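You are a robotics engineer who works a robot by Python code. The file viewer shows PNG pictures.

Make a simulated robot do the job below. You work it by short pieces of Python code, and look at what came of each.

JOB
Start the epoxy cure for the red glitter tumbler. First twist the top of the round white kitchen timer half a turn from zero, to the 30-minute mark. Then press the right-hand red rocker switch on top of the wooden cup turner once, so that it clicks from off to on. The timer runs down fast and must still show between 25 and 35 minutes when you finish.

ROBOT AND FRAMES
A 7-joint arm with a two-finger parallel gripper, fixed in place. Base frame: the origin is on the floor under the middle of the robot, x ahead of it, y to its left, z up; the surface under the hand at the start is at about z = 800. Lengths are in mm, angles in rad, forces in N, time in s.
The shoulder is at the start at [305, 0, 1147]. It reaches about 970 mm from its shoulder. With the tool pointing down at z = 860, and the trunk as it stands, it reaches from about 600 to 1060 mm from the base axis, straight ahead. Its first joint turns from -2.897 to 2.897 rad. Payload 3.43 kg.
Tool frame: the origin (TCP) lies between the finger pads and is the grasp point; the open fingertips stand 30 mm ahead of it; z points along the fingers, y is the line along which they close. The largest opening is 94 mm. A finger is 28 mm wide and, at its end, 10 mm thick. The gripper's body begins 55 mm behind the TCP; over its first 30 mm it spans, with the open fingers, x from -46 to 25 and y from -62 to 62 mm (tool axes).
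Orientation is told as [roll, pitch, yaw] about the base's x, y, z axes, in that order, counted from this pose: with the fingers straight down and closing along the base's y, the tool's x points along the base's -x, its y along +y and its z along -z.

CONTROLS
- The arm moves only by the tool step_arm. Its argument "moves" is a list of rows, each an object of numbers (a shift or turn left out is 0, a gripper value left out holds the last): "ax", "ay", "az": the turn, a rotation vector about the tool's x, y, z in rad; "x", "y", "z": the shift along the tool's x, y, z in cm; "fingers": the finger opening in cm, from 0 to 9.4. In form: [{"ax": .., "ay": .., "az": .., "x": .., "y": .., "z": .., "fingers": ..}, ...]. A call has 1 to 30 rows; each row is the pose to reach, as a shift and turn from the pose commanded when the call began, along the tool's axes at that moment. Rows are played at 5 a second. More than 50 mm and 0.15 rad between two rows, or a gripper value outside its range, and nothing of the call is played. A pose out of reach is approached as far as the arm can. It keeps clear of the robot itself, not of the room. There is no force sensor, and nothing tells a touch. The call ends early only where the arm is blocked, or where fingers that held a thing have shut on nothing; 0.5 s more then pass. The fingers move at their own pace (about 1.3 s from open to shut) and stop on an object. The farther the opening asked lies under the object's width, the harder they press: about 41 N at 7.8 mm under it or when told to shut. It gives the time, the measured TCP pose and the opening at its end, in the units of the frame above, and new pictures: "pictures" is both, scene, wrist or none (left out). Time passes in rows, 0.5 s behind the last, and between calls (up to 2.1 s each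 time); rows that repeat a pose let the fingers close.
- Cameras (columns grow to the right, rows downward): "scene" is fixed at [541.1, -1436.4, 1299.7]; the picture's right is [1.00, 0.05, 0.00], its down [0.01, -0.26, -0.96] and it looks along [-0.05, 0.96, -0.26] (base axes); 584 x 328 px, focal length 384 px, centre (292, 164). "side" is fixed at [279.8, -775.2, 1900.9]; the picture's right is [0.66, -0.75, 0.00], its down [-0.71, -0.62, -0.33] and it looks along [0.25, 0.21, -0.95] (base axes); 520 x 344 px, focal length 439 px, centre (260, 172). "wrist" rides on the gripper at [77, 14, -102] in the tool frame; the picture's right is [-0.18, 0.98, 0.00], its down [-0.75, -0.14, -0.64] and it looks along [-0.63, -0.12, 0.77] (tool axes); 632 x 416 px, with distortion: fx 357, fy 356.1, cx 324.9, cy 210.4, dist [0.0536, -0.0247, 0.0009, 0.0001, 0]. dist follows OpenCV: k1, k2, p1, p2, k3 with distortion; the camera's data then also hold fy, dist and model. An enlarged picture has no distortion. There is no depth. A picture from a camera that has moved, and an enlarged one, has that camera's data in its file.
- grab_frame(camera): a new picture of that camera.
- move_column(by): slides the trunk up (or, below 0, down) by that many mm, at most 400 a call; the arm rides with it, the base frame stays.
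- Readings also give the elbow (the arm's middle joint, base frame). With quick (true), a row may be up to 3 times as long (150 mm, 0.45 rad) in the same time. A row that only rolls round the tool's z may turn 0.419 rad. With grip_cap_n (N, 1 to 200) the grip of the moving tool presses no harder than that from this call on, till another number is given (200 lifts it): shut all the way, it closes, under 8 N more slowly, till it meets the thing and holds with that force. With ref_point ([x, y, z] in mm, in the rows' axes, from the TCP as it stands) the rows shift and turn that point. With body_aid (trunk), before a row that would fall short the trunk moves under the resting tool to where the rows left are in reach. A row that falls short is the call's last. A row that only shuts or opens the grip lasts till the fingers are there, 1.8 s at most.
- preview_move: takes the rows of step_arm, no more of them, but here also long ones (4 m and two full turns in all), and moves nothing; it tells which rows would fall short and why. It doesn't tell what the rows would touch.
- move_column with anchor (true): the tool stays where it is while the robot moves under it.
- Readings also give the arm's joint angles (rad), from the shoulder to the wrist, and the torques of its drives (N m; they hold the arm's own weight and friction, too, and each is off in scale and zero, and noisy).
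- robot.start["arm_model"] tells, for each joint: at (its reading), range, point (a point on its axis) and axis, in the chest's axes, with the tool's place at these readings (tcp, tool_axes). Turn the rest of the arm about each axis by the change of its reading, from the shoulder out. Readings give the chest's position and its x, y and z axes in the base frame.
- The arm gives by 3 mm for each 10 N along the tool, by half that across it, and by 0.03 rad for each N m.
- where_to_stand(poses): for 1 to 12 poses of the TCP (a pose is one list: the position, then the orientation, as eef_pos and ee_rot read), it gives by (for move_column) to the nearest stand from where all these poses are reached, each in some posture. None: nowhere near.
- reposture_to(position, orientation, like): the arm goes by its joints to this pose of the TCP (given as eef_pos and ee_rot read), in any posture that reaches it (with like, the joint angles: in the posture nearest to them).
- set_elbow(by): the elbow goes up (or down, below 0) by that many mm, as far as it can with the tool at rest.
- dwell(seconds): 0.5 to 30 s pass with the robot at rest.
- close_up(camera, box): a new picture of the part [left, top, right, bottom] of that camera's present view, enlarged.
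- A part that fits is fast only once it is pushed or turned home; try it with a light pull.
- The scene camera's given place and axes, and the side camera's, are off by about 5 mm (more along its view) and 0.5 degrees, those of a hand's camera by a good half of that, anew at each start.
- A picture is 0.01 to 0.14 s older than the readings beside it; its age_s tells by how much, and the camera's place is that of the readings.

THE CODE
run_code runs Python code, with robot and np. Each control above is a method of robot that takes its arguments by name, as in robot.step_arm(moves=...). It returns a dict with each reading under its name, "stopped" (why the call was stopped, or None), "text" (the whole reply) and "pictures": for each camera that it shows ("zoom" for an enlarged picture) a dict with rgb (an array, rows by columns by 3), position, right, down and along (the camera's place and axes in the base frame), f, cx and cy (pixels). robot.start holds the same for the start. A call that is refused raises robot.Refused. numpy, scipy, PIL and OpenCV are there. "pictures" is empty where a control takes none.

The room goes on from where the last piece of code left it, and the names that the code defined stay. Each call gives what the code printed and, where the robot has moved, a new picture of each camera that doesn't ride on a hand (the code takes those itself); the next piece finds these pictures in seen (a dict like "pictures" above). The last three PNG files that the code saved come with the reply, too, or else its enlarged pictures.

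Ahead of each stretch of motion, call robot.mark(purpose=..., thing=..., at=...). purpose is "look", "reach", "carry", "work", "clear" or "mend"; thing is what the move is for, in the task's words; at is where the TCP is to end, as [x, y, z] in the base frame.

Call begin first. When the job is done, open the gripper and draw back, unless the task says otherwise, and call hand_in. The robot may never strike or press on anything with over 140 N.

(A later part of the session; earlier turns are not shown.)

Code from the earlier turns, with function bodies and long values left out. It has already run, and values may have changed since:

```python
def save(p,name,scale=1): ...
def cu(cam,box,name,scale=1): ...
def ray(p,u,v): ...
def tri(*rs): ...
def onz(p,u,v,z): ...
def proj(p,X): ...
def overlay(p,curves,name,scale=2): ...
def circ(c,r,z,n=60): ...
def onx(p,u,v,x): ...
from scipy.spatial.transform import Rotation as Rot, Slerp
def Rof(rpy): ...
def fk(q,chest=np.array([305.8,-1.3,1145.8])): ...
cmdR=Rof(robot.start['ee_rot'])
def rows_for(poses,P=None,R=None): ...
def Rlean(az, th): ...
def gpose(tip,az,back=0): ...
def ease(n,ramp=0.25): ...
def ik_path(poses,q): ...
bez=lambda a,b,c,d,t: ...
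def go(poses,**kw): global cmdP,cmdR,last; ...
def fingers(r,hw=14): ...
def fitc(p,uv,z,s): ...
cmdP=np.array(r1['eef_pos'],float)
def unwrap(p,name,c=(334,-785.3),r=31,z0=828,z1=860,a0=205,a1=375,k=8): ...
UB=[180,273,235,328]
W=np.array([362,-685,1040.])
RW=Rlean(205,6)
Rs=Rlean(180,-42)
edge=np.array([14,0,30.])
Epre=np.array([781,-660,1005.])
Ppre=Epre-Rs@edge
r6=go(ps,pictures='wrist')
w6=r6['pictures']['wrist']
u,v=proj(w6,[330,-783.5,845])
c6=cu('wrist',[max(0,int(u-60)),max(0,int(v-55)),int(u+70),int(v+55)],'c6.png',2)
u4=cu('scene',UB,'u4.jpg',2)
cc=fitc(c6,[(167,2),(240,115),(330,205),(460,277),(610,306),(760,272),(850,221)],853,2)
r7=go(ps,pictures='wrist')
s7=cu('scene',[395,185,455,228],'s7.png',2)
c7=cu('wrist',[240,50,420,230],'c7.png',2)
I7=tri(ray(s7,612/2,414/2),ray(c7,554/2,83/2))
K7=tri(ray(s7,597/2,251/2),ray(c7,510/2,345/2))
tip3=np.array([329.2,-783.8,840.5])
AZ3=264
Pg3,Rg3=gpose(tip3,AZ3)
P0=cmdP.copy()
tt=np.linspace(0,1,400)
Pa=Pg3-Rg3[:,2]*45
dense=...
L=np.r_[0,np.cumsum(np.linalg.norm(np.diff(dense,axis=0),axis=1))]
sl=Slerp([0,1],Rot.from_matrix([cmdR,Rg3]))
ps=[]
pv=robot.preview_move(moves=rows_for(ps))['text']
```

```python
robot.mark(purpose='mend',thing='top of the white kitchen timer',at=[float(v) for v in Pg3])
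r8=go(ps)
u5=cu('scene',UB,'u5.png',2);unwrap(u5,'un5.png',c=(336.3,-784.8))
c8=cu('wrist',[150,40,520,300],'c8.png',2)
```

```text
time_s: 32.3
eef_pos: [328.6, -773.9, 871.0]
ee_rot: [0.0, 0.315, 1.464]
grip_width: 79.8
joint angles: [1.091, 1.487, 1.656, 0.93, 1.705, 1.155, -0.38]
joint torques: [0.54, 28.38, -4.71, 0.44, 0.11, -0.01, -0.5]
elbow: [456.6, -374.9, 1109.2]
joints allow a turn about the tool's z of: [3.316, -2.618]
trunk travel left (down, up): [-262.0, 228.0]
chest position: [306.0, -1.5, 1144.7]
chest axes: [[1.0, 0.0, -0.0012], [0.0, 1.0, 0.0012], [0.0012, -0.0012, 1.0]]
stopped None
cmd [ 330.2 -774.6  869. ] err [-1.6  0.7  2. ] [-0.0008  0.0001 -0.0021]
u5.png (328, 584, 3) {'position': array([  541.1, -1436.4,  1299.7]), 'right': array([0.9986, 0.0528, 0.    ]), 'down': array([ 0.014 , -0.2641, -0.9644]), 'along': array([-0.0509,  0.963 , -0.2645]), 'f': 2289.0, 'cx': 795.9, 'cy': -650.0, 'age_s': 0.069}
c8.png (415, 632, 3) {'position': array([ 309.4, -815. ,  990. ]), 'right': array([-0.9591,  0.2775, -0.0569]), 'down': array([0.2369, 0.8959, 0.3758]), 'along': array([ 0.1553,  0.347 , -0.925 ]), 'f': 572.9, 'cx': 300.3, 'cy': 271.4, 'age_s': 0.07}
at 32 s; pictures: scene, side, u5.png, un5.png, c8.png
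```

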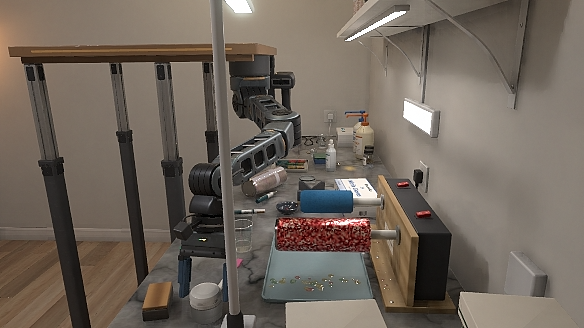

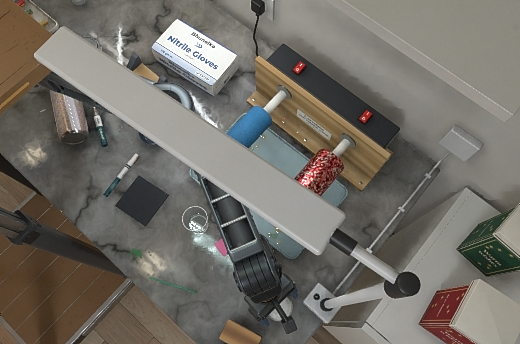

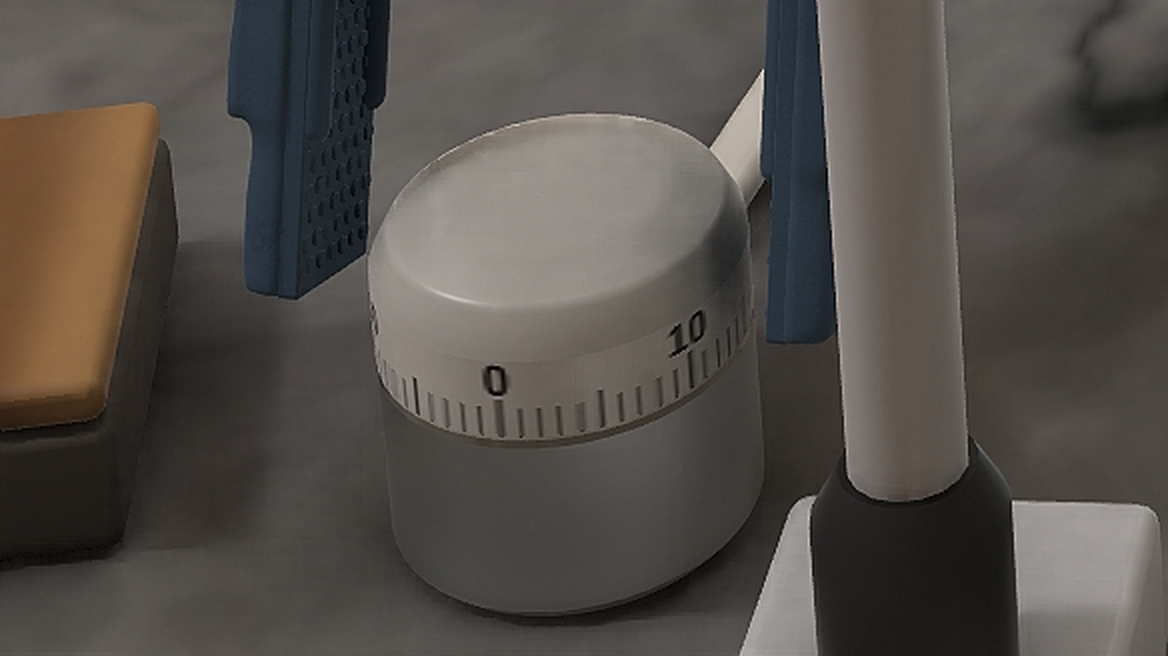

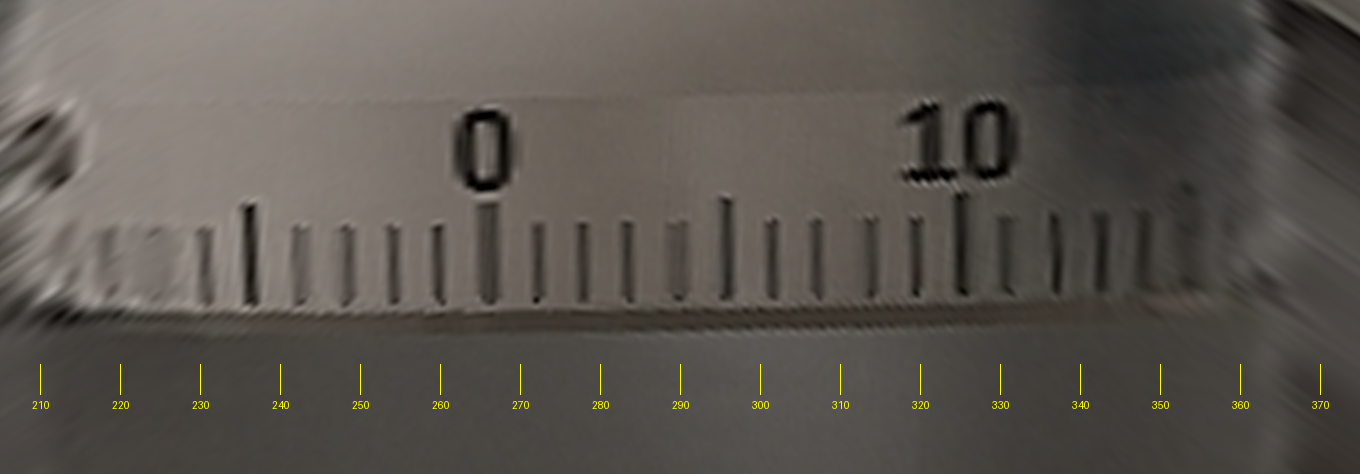

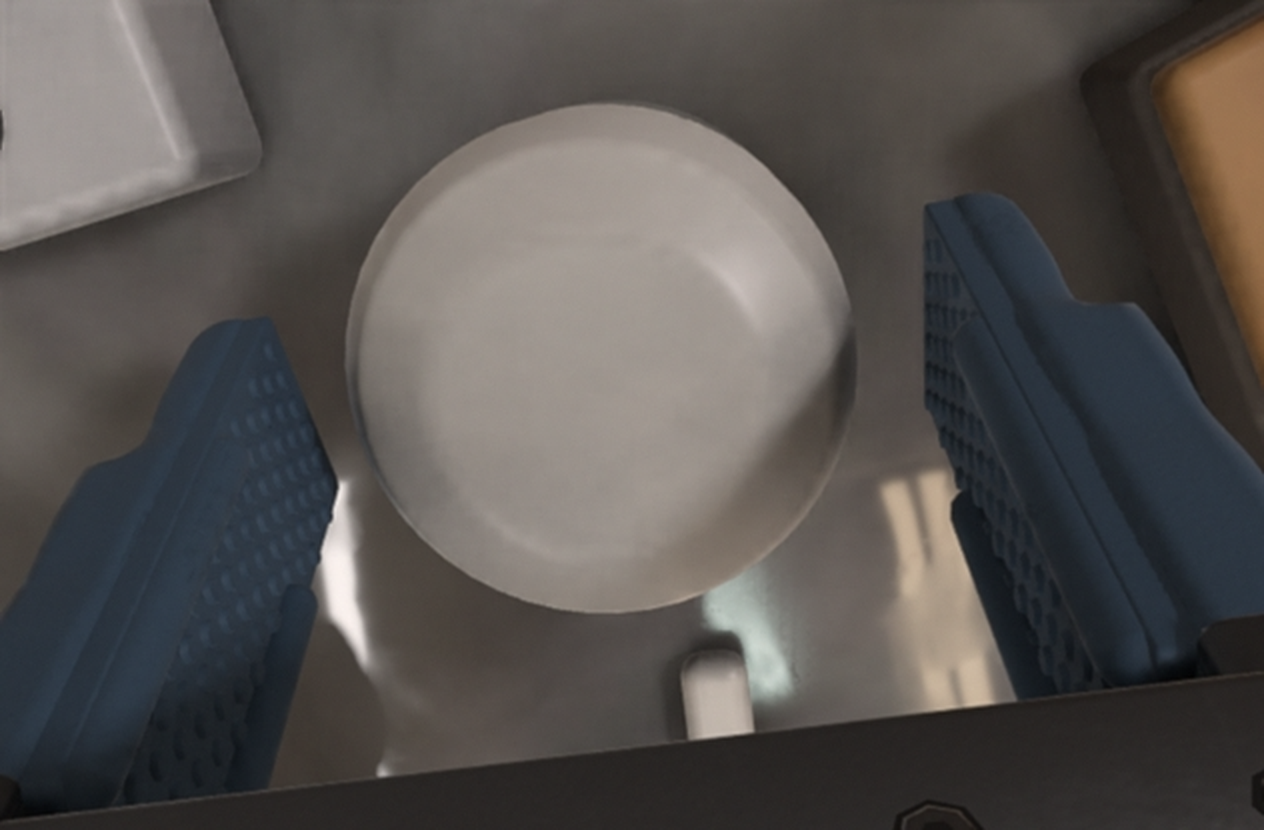

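```python
AZ4=AZ3-37
ta=tip3+[0.5,0,0];tb=np.array([328.7,-784.0,840.5])
dn=np.array([0,0,-4.0])
robot.mark(purpose='work',thing='top of the white kitchen timer',at=[float(v) for v in gpose(tb,AZ4)[0]])
ps=[(*gpose(ta,AZ3),7.0),(*gpose(ta,AZ3),0.0),(*gpose(ta+dn/2,AZ3),0.0),(*gpose(ta+dn,AZ3),0.0)]
for t in ease(10,0.3): ps.append((*gpose(ta+(tb-ta)*t+dn,AZ3+(AZ4-AZ3)*t),0.0))
r9=go(ps,grip_cap_n=30)
u6=cu('scene',UB,'u6.png',2);unwrap(u6,'un6.png',c=(336.3,-784.8))
c9=cu('wrist',[150,40,520,300],'c9.png',2)
```

```text
time_s: 36.3
eef_pos: [335.8, -777.5, 869.6]
ee_rot: [0.002, 0.321, 0.821]
grip_width: 60.7
joint angles: [1.124, 1.447, 1.55, 0.735, 1.52, 1.21, 0.492]
joint torques: [2.33, 24.33, -1.54, 0.11, 0.31, 0.3, -0.55]
elbow: [442.3, -377.4, 1099.4]
joints allow a turn about the tool's z of: [2.443, -3.491]
trunk travel left (down, up): [-262.0, 228.0]
chest position: [306.0, -1.1, 1144.7]
chest axes: [[1.0, 0.0, -0.0011], [0.0, 1.0, 0.0009], [0.0011, -0.0009, 1.0]]
stopped None
cmd [ 335.  -777.2  865. ] err [ 0.8 -0.3  4.6] [-0.0037  0.0061  0.0001]
u6.png (328, 584, 3) {'position': array([  541.1, -1436.4,  1299.7]), 'right': array([0.9986, 0.0528, 0.    ]), 'down': array([ 0.014 , -0.2641, -0.9644]), 'along': array([-0.0509,  0.963 , -0.2645]), 'f': 2289.0, 'cx': 795.9, 'cy': -650.0, 'age_s': 0.092}
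c9.png (415, 632, 3) {'position': array([ 296.9, -797.7,  990.7]), 'right': array([-0.6013,  0.797 , -0.056 ]), 'down': array([0.7278, 0.5753, 0.3735]), 'along': array([ 0.3299,  0.1838, -0.926 ]), 'f': 572.9, 'cx': 300.3, 'cy': 271.4, 'age_s': 0.093}
at 36 s; pictures: scene, side, u6.png, un6.png, c9.png
```

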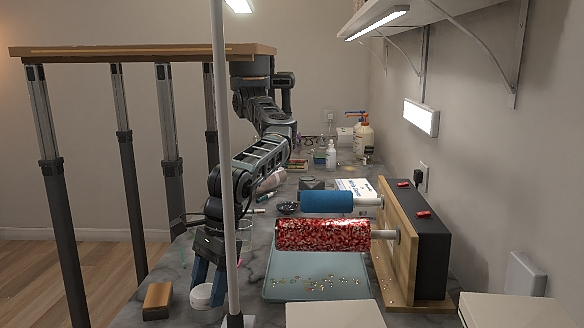

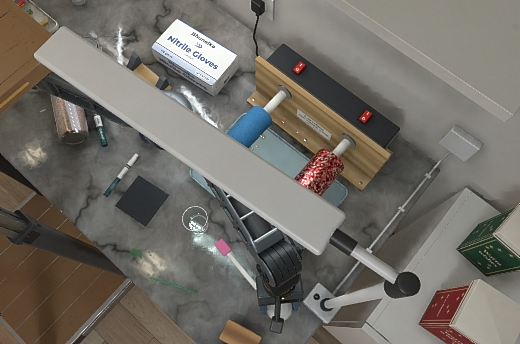

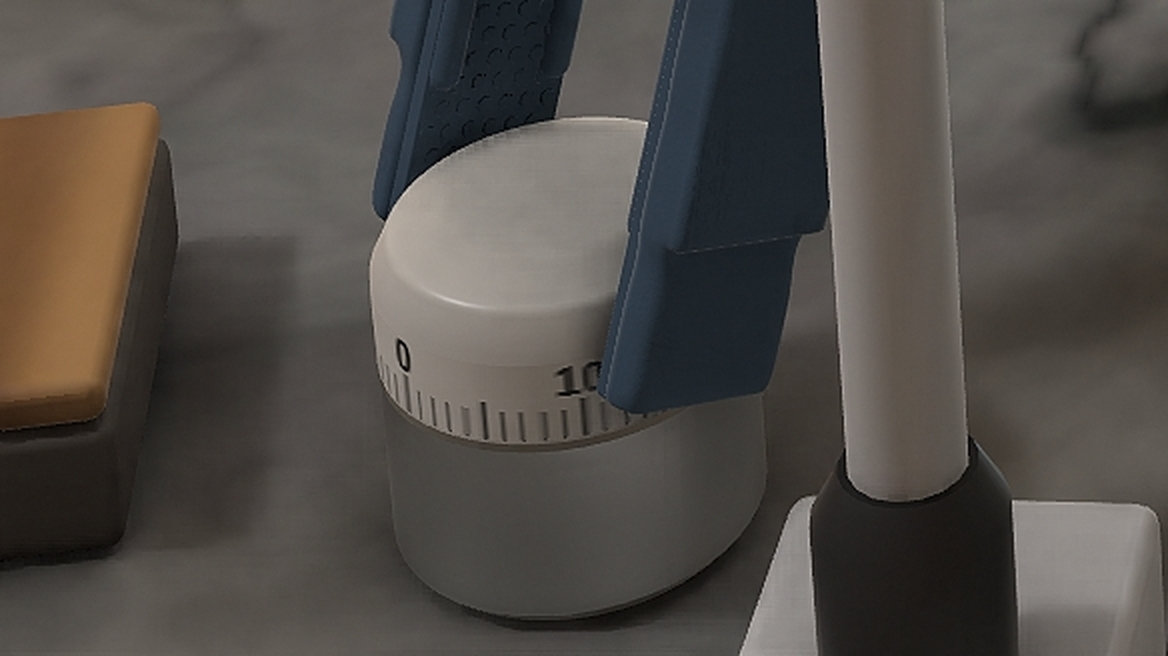

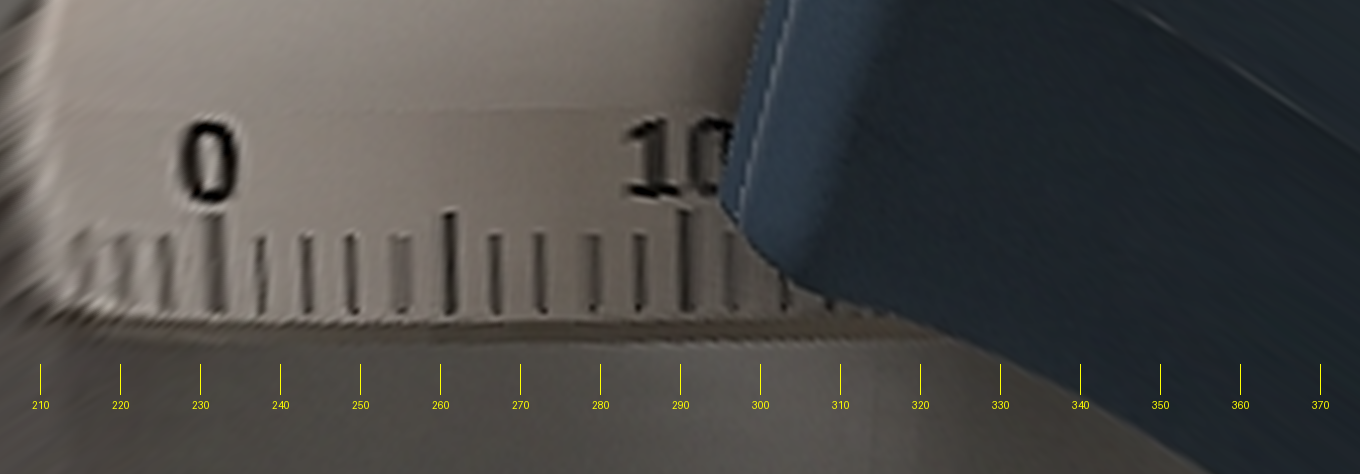

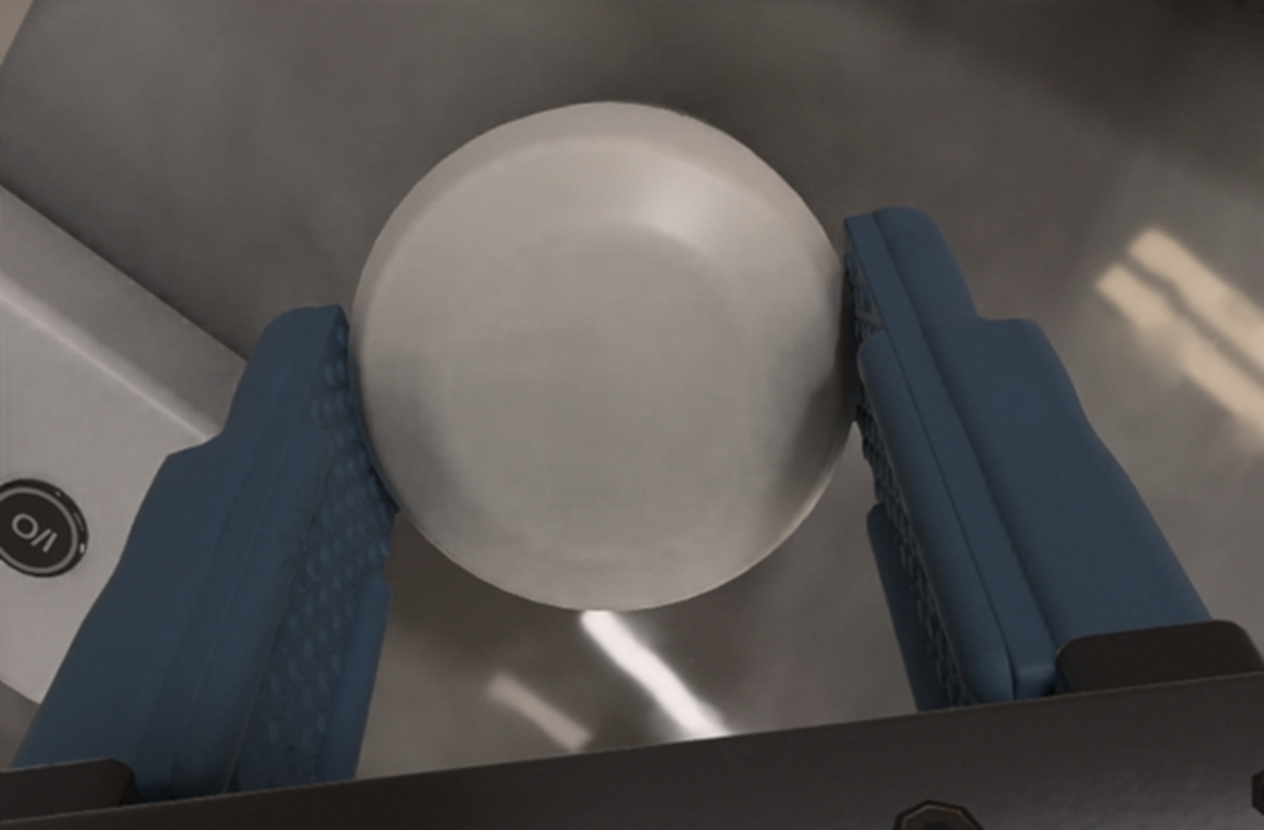

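```python
W=np.array([372,-680,1035.]);RW=Rlean(215,14)
P0=cmdP+[0,0,3.0];sl=Slerp([0,1],Rot.from_matrix([cmdR,RW]))
ps=[(P0,cmdR.copy(),0.0),(P0,cmdR.copy(),7.6)]
for t in ease(9,0.3):
    p=bez(P0,P0-cmdR[:,2]*85,W-[15,45,35],W,t)
    ps.append((p,sl(t).as_matrix(),7.6))
pv=robot.preview_move(moves=rows_for(ps+[(Ppre,Rs),(Ppre-[0,0,30],Rs)]))['text'];print(pv)
assert 'every row' in pv
robot.mark(purpose='clear',thing='top of the white kitchen timer',at=[float(v) for v in W])
r10=go(ps,pictures='wrist')
w10=r10['pictures']['wrist']
u,v=proj(w10,[330,-783.5,840]);print(u,v)
c10=cu('wrist',[max(0,int(u-65)),max(0,int(v-55)),int(u+75),max(60,int(v+55))],'c10.png',2)
u7=cu('scene',UB,'u7.jpg',2);unwrap(u7,'un7.png',c=(336.5,-785.2))
```

```text
every row is in reach
time_s: 39.3
eef_pos: [370.8, -681.3, 1034.4]
ee_rot: [-0.004, 0.245, 0.616]
grip_width: 75.9
joint angles: [0.827, 1.672, 1.478, 1.241, 1.405, 1.468, 0.447]
joint torques: [1.92, 25.21, -7.05, -0.9, -0.41, 0.09, -0.52]
elbow: [546.6, -320.4, 1189.6]
joints allow a turn about the tool's z of: [2.443, -3.491]
trunk travel left (down, up): [-262.0, 228.0]
chest position: [306.2, -1.3, 1144.6]
chest axes: [[1.0, 0.0, -0.0013], [0.0, 1.0, 0.001], [0.0013, -0.001, 1.0]]
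stopped None
cmd [ 372. -680. 1035.] err [-1.2 -1.3 -0.6] [-0.0035 -0.0017  0.0061]
236.9698644502031 -7.1592185567599245
c10.png (415, 632, 3) {'position': array([ 322. , -696.9, 1152.8]), 'right': array([-0.4222,  0.9052, -0.0479]), 'down': array([0.8048, 0.3987, 0.4398]), 'along': array([ 0.4172,  0.1471, -0.8969]), 'f': 1636.7, 'cx': 694.9, 'cy': 952.4, 'age_s': 0.085}
u7.jpg (328, 584, 3) {'position': array([  541.1, -1436.4,  1299.7]), 'right': array([0.9986, 0.0528, 0.    ]), 'down': array([ 0.014 , -0.2641, -0.9644]), 'along': array([-0.0509,  0.963 , -0.2645]), 'f': 2289.0, 'cx': 795.9, 'cy': -650.0, 'age_s': 0.084}
at 39 s; pictures: scene, side, c10.png, un7.png
```

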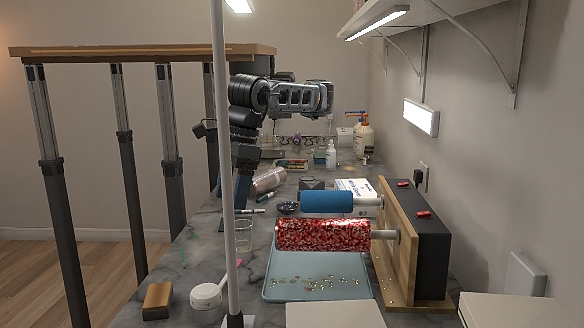

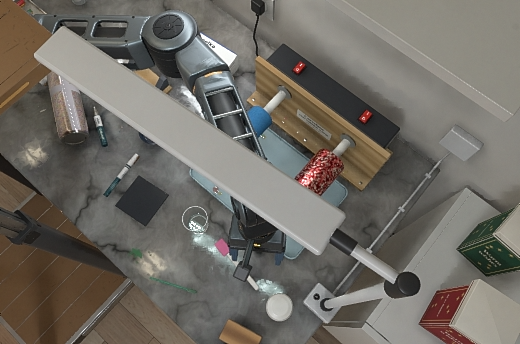

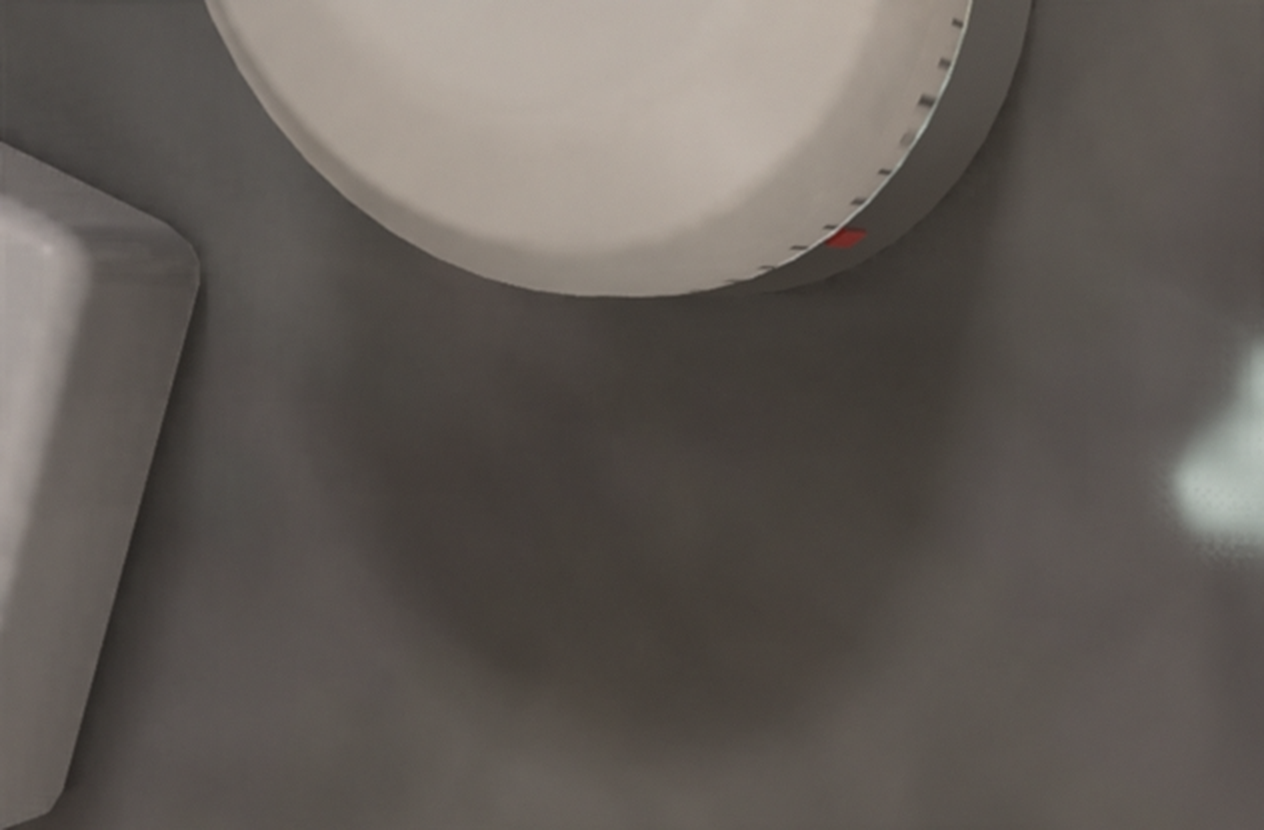

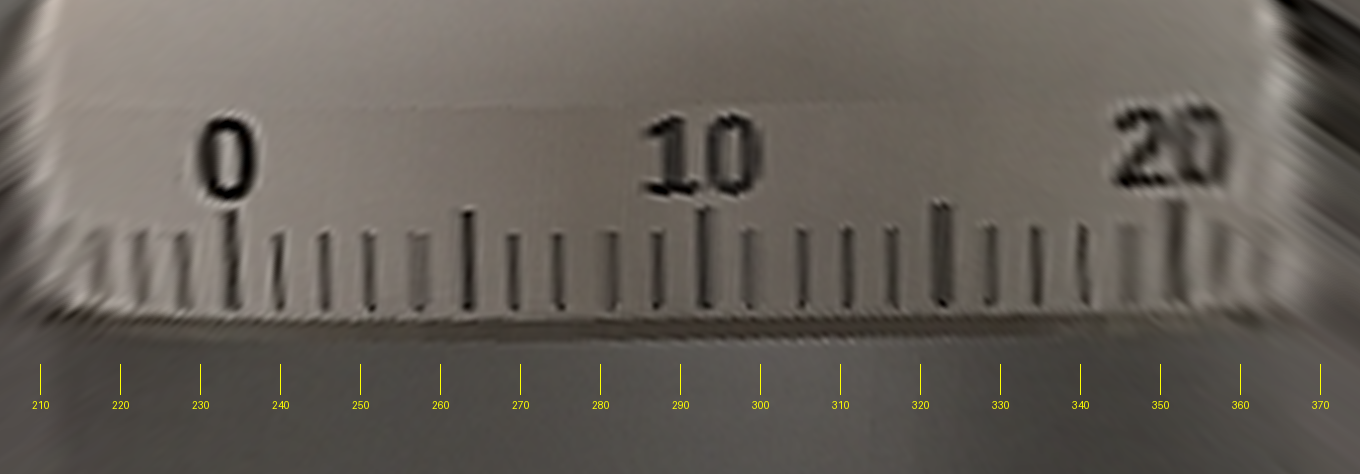

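```python
Epre=np.array([788,-660,998.]);Ppre=Epre-Rs@edge
P0=cmdP.copy();sl=Slerp([0,1],Rot.from_matrix([cmdR,Rs]))
ps=[(bez(P0,P0+[120,20,45],Ppre+[-80,0,55],Ppre,t),sl(t).as_matrix(),0.0) for t in ease(15,0.28)]
print([tuple((p[0]+p[1]@edge).round()[[0,2]].tolist()) for p in ps])
pv=robot.preview_move(moves=rows_for(ps+[(Ppre-[0,0,25],Rs)]))['text'];print(pv)
assert 'every row' in pv
robot.mark(purpose='reach',thing='right-hand red rocker switch',at=[float(v) for v in Ppre])
r11=go(ps)
s11=cu('scene',[395,185,455,228],'s11.png',2)
c11=cu('wrist',[240,30,420,190],'c11.png',2)
```

```text
[(359.0, 1011.0), (372.0, 1014.0), (395.0, 1020.0), (429.0, 1026.0), (472.0, 1032.0), (517.0, 1036.0), (562.0, 1037.0), (607.0, 1037.0), (651.0, 1034.0), (692.0, 1028.0), (730.0, 1020.0), (758.0, 1012.0), (775.0, 1005.0), (785.0, 1000.0), (788.0, 998.0)]
every row is in reach
time_s: 42.8
eef_pos: [777.8, -658.7, 1027.9]
ee_rot: [-0.008, -0.73, 0.009]
grip_width: 0.2
joint angles: [0.784, 1.751, 1.937, 0.721, 1.911, 1.415, 1.587]
joint torques: [0.9, 28.87, -2.69, -3.49, 0.72, 0.18, -0.54]
elbow: [561.9, -305.4, 1202.6]
joints allow a turn about the tool's z of: [1.396, -4.712]
trunk travel left (down, up): [-262.0, 228.0]
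chest position: [306.4, -1.2, 1144.6]
chest axes: [[1.0, 0.0, -0.0015], [0.0, 1.0, 0.001], [0.0015, -0.001, 1.0]]
stopped None
cmd [ 778.3 -660.  1029.7] err [-0.5  1.3 -1.8] [-0.006   0.003   0.0037]
s11.png (328, 584, 3) {'position': array([  541.1, -1436.4,  1299.7]), 'right': array([0.9986, 0.0528, 0.    ]), 'down': array([ 0.014 , -0.2641, -0.9644]), 'along': array([-0.0509,  0.963 , -0.2645]), 'f': 2927.8, 'cx': -722.5, 'cy': -160.2, 'age_s': 0.075}
c11.png (415, 632, 3) {'position': array([ 653.1, -645.7, 1053.8]), 'right': array([0.1329, 0.9843, 0.1161]), 'down': array([ 0.1366, -0.1342,  0.9815]), 'along': array([ 0.9817, -0.1146, -0.1524]), 'f': 934.4, 'cx': 302.7, 'cy': 468.2, 'age_s': 0.075}
at 43 s; pictures: scene, side, s11.png, c11.png
```

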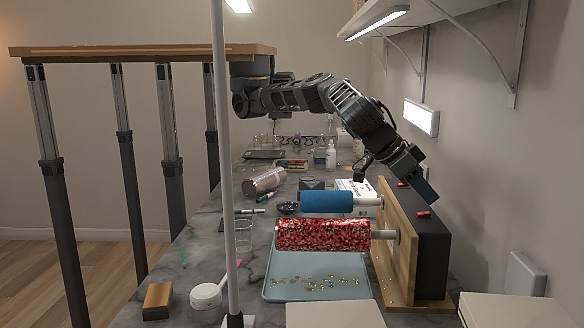

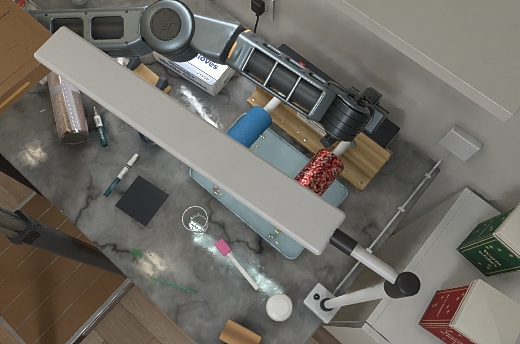

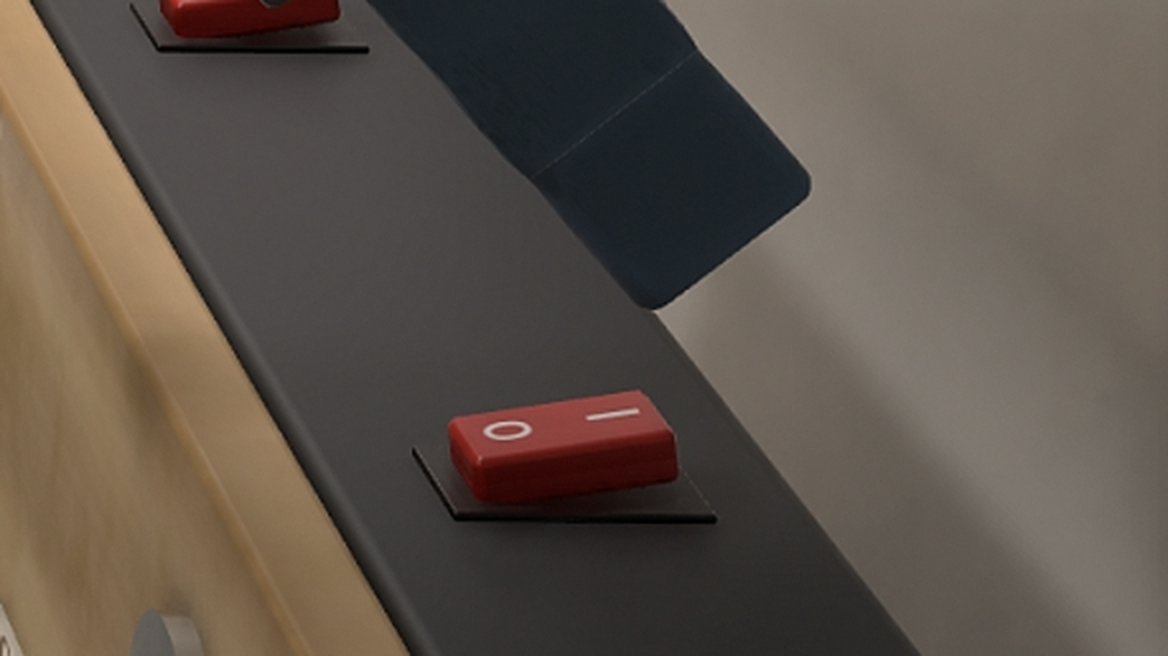

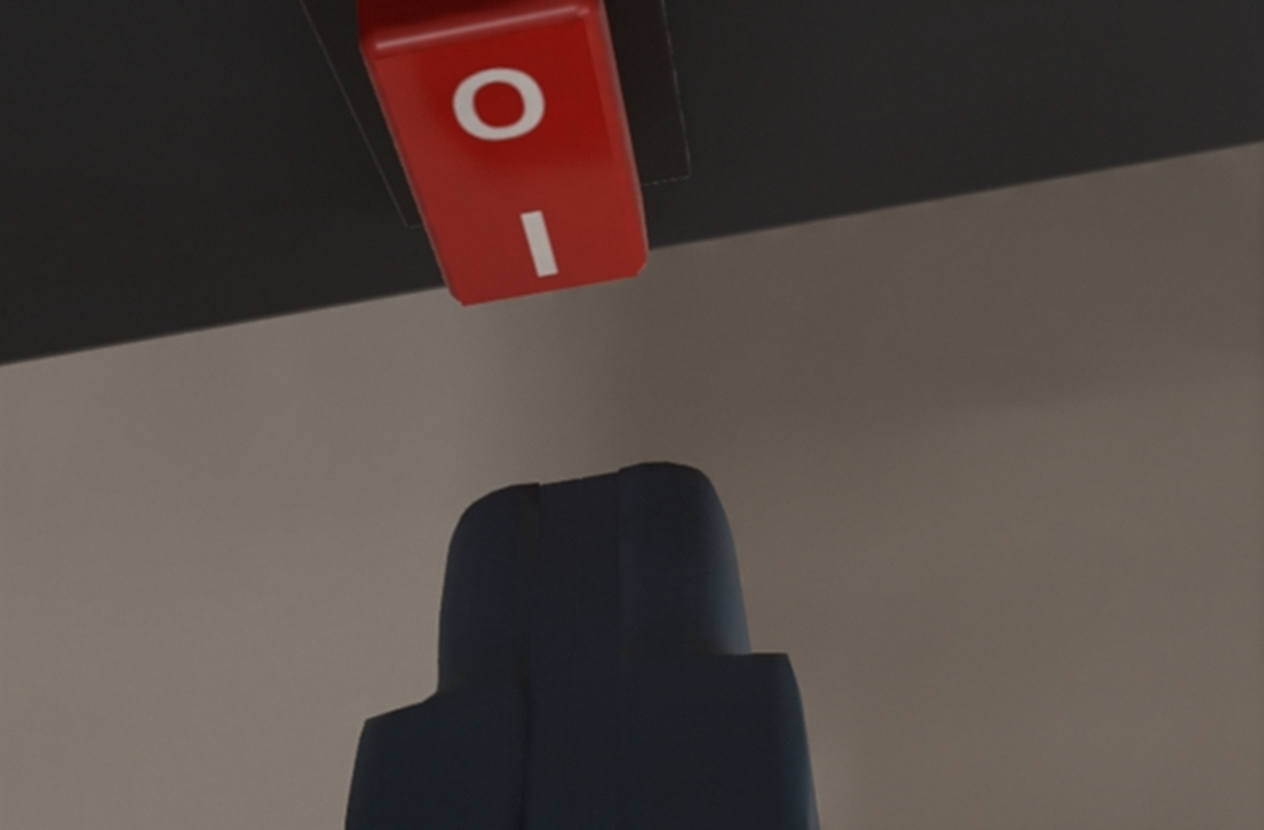

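```python
P0=cmdP.copy();Pd=P0+[-0.3,0,-22.5]
robot.mark(purpose='work',thing='right-hand red rocker switch',at=[float(v) for v in Pd])
r12=go([(P0+(Pd-P0)*t,Rs,0.0) for t in (0.2,0.45,0.68,0.83,0.93,1.0)])
s12=cu('scene',[395,185,455,228],'s12.png',2)
c12=cu('wrist',[240,30,420,190],'c12.png',2)
t12=cu('scene',[265,180,405,260],'t12.png',2)
```

```text
time_s: 44.3
eef_pos: [779.8, -658.6, 1008.6]
ee_rot: [-0.009, -0.733, 0.013]
grip_width: 0.2
joint angles: [0.784, 1.724, 1.948, 0.724, 1.925, 1.396, 1.562]
joint torques: [1.78, 28.33, -2.81, -2.53, -0.09, 0.37, -0.44]
elbow: [561.8, -309.8, 1195.7]
joints allow a turn about the tool's z of: [1.396, -4.712]
trunk travel left (down, up): [-262.0, 228.0]
chest position: [306.4, -1.2, 1144.6]
chest axes: [[1.0, 0.0, -0.0015], [0.0, 1.0, 0.0009], [0.0015, -0.0009, 1.0]]
stopped None
cmd [ 778.  -660.  1007.2] err [1.8 1.4 1.4] [-0.0067 -0.      0.007 ]
s12.png (328, 584, 3) {'position': array([  541.1, -1436.4,  1299.7]), 'right': array([0.9986, 0.0528, 0.    ]), 'down': array([ 0.014 , -0.2641, -0.9644]), 'along': array([-0.0509,  0.963 , -0.2645]), 'f': 2927.8, 'cx': -722.5, 'cy': -160.2, 'age_s': 0.09}
c12.png (415, 632, 3) {'position': array([ 654. , -645.7, 1032.8]), 'right': array([0.1337, 0.9844, 0.1143]), 'down': array([ 0.1337, -0.1321,  0.9822]), 'along': array([ 0.982 , -0.1161, -0.1494]), 'f': 934.4, 'cx': 302.7, 'cy': 468.2, 'age_s': 0.085}
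t12.png (328, 584, 3) {'position': array([  541.1, -1436.4,  1299.7]), 'right': array([0.9986, 0.0528, 0.    ]), 'down': array([ 0.014 , -0.2641, -0.9644]), 'along': array([-0.0509,  0.963 , -0.2645]), 'f': 1573.7, 'cx': 115.7, 'cy': -65.6, 'age_s': 0.095}
at 47 s; pictures: scene, side, s12.png, c12.png, t12.png
```

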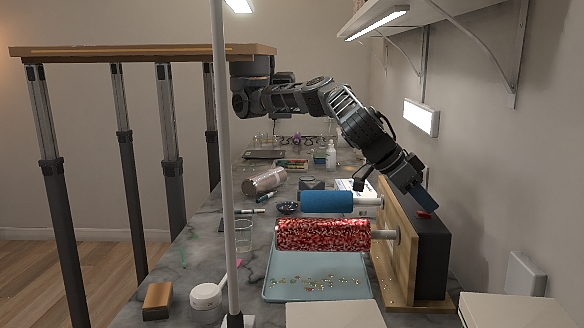

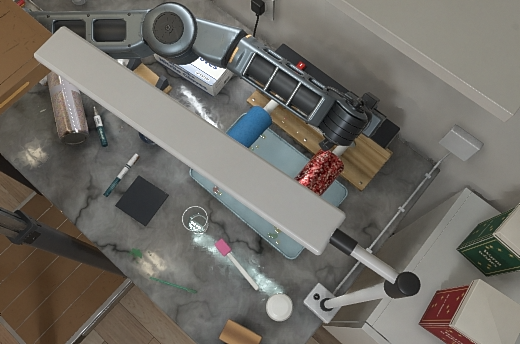

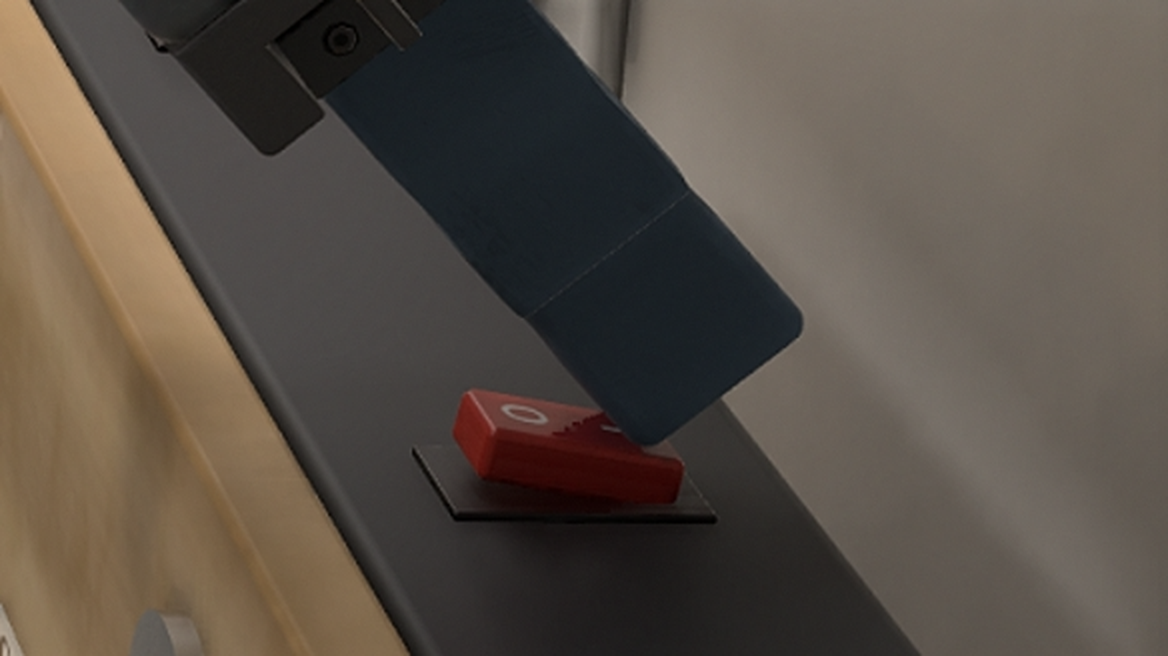

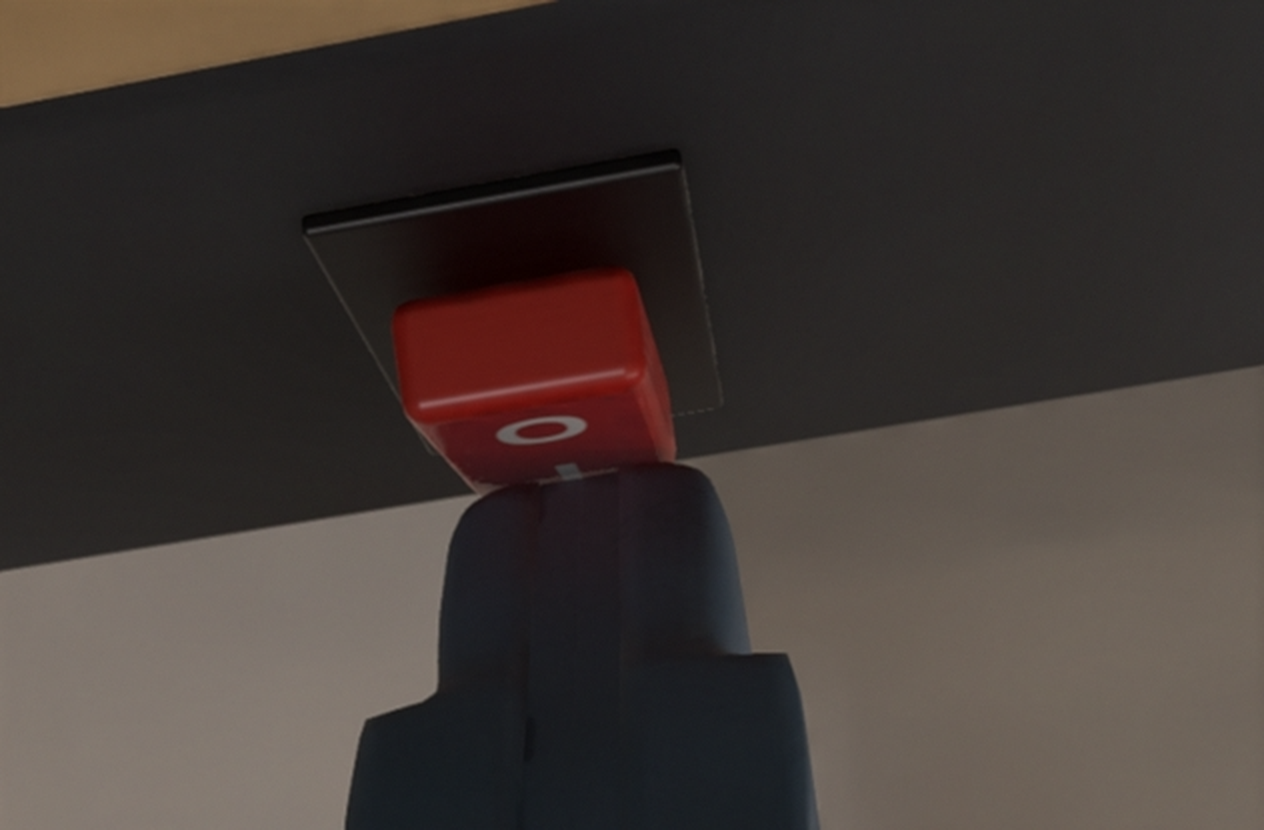

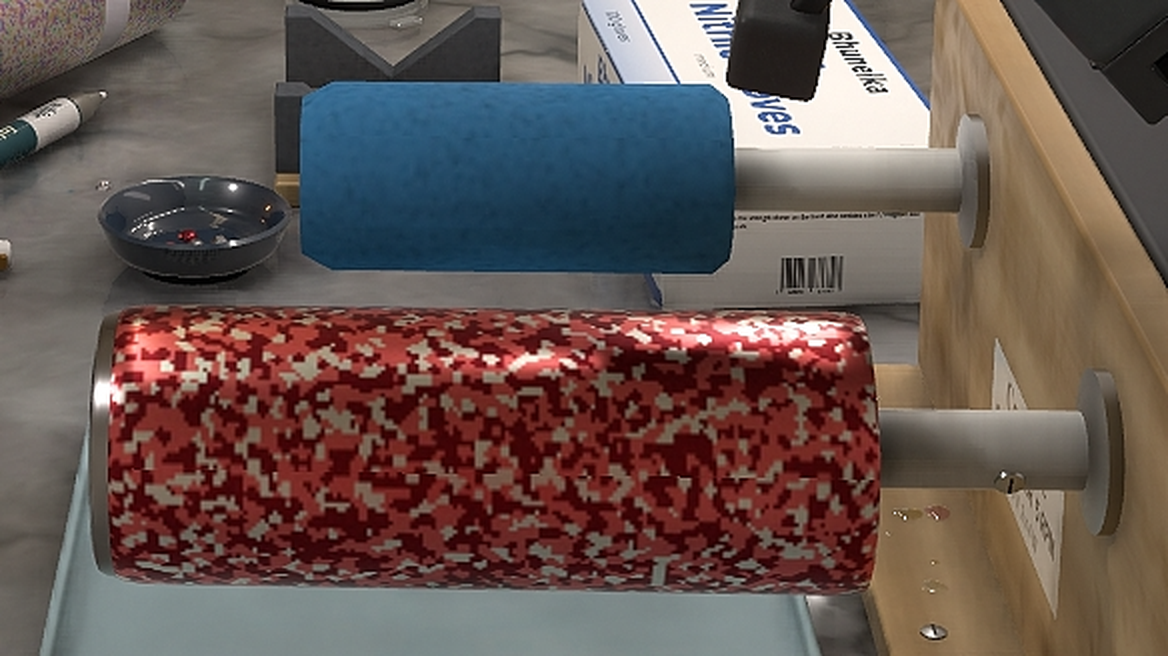

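```python
P0=cmdP.copy();Pe=np.array([670,-610,1105.])
ps=[]
for t in ease(8,0.3):
    p=bez(P0,P0+[-5,0,60],Pe+[50,-25,-10],Pe,t);ps.append((p,Rs,9.4 if p[2]>1020 else 0.0))
robot.mark(purpose='clear',thing='right-hand red rocker switch',at=[float(v) for v in Pe])
r13=go(ps)
u8=cu('scene',UB,'u8.jpg',2);unwrap(u8,'un8.png',c=(336.5,-785.2))
s13=cu('scene',[380,172,455,228],'s13.png',2)
t13=cu('scene',[265,180,405,260],'t13.png',2)
```

```text
time_s: 49.8
eef_pos: [670.0, -608.2, 1104.9]
ee_rot: [0.0, -0.736, 0.0]
grip_width: 94.0
joint angles: [0.632, 1.95, 1.833, 1.274, 1.84, 1.651, 1.295]
joint torques: [0.77, 24.2, -5.29, -4.33, 0.57, 0.55, -0.49]
elbow: [589.4, -253.1, 1285.4]
joints allow a turn about the tool's z of: [1.571, -4.538]
trunk travel left (down, up): [-262.0, 228.0]
chest position: [306.3, -1.1, 1145.0]
chest axes: [[1.0, 0.0, -0.0014], [0.0, 1.0, 0.0008], [0.0014, -0.0008, 1.0]]
stopped None
cmd [ 670. -610. 1105.] err [ 0.   1.8 -0.1] [-0.    -0.003  0.   ]
u8.jpg (328, 584, 3) {'position': array([  541.1, -1436.4,  1299.7]), 'right': array([0.9986, 0.0528, 0.    ]), 'down': array([ 0.014 , -0.2641, -0.9644]), 'along': array([-0.0509,  0.963 , -0.2645]), 'f': 2289.0, 'cx': 795.9, 'cy': -650.0, 'age_s': 0.091}
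s13.png (328, 584, 3) {'position': array([  541.1, -1436.4,  1299.7]), 'right': array([0.9986, 0.0528, 0.    ]), 'down': array([ 0.014 , -0.2641, -0.9644]), 'along': array([-0.0509,  0.963 , -0.2645]), 'f': 2248.1, 'cx': -443.1, 'cy': -46.9, 'age_s': 0.093}
t13.png (328, 584, 3) {'position': array([  541.1, -1436.4,  1299.7]), 'right': array([0.9986, 0.0528, 0.    ]), 'down': array([ 0.014 , -0.2641, -0.9644]), 'along': array([-0.0509,  0.963 , -0.2645]), 'f': 1573.7, 'cx': 115.7, 'cy': -65.6, 'age_s': 0.094}
at 53 s; pictures: scene, side, un8.png, s13.png, t13.png
```

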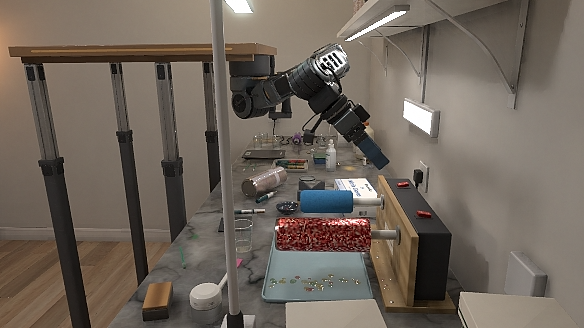

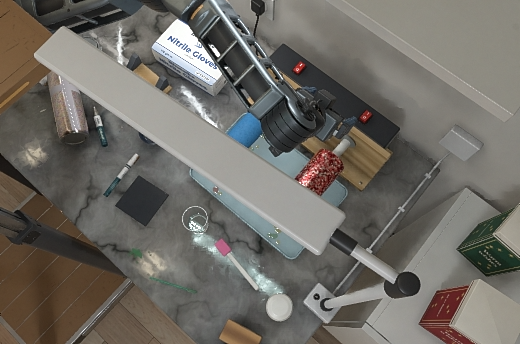

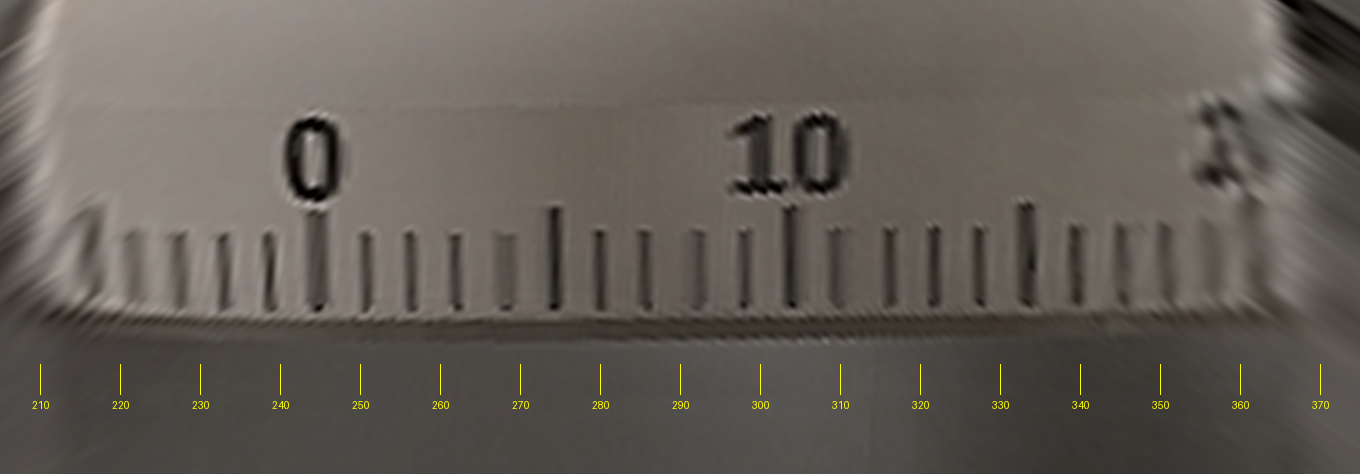

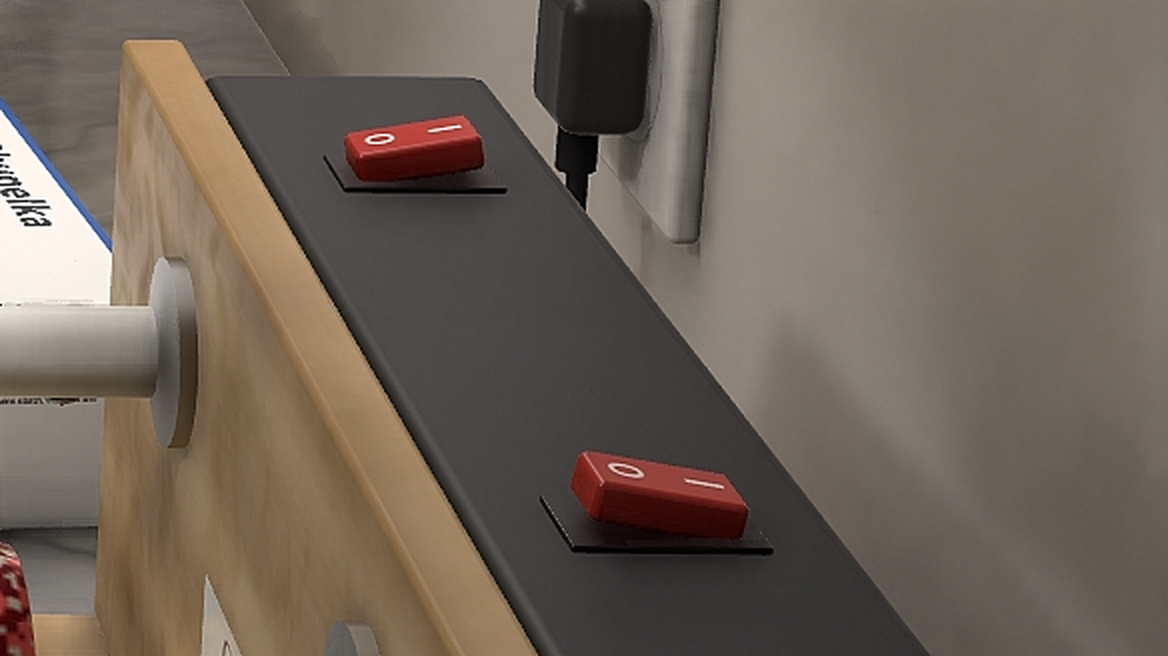

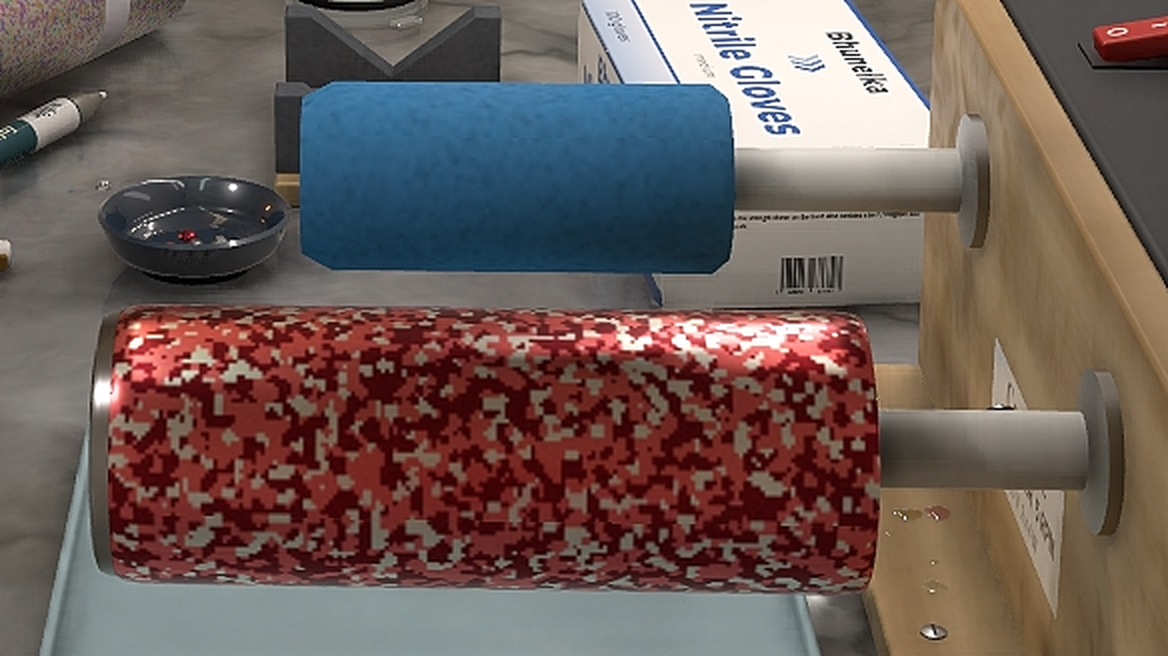

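Request:
hand_in()

```text
Handed in.
```

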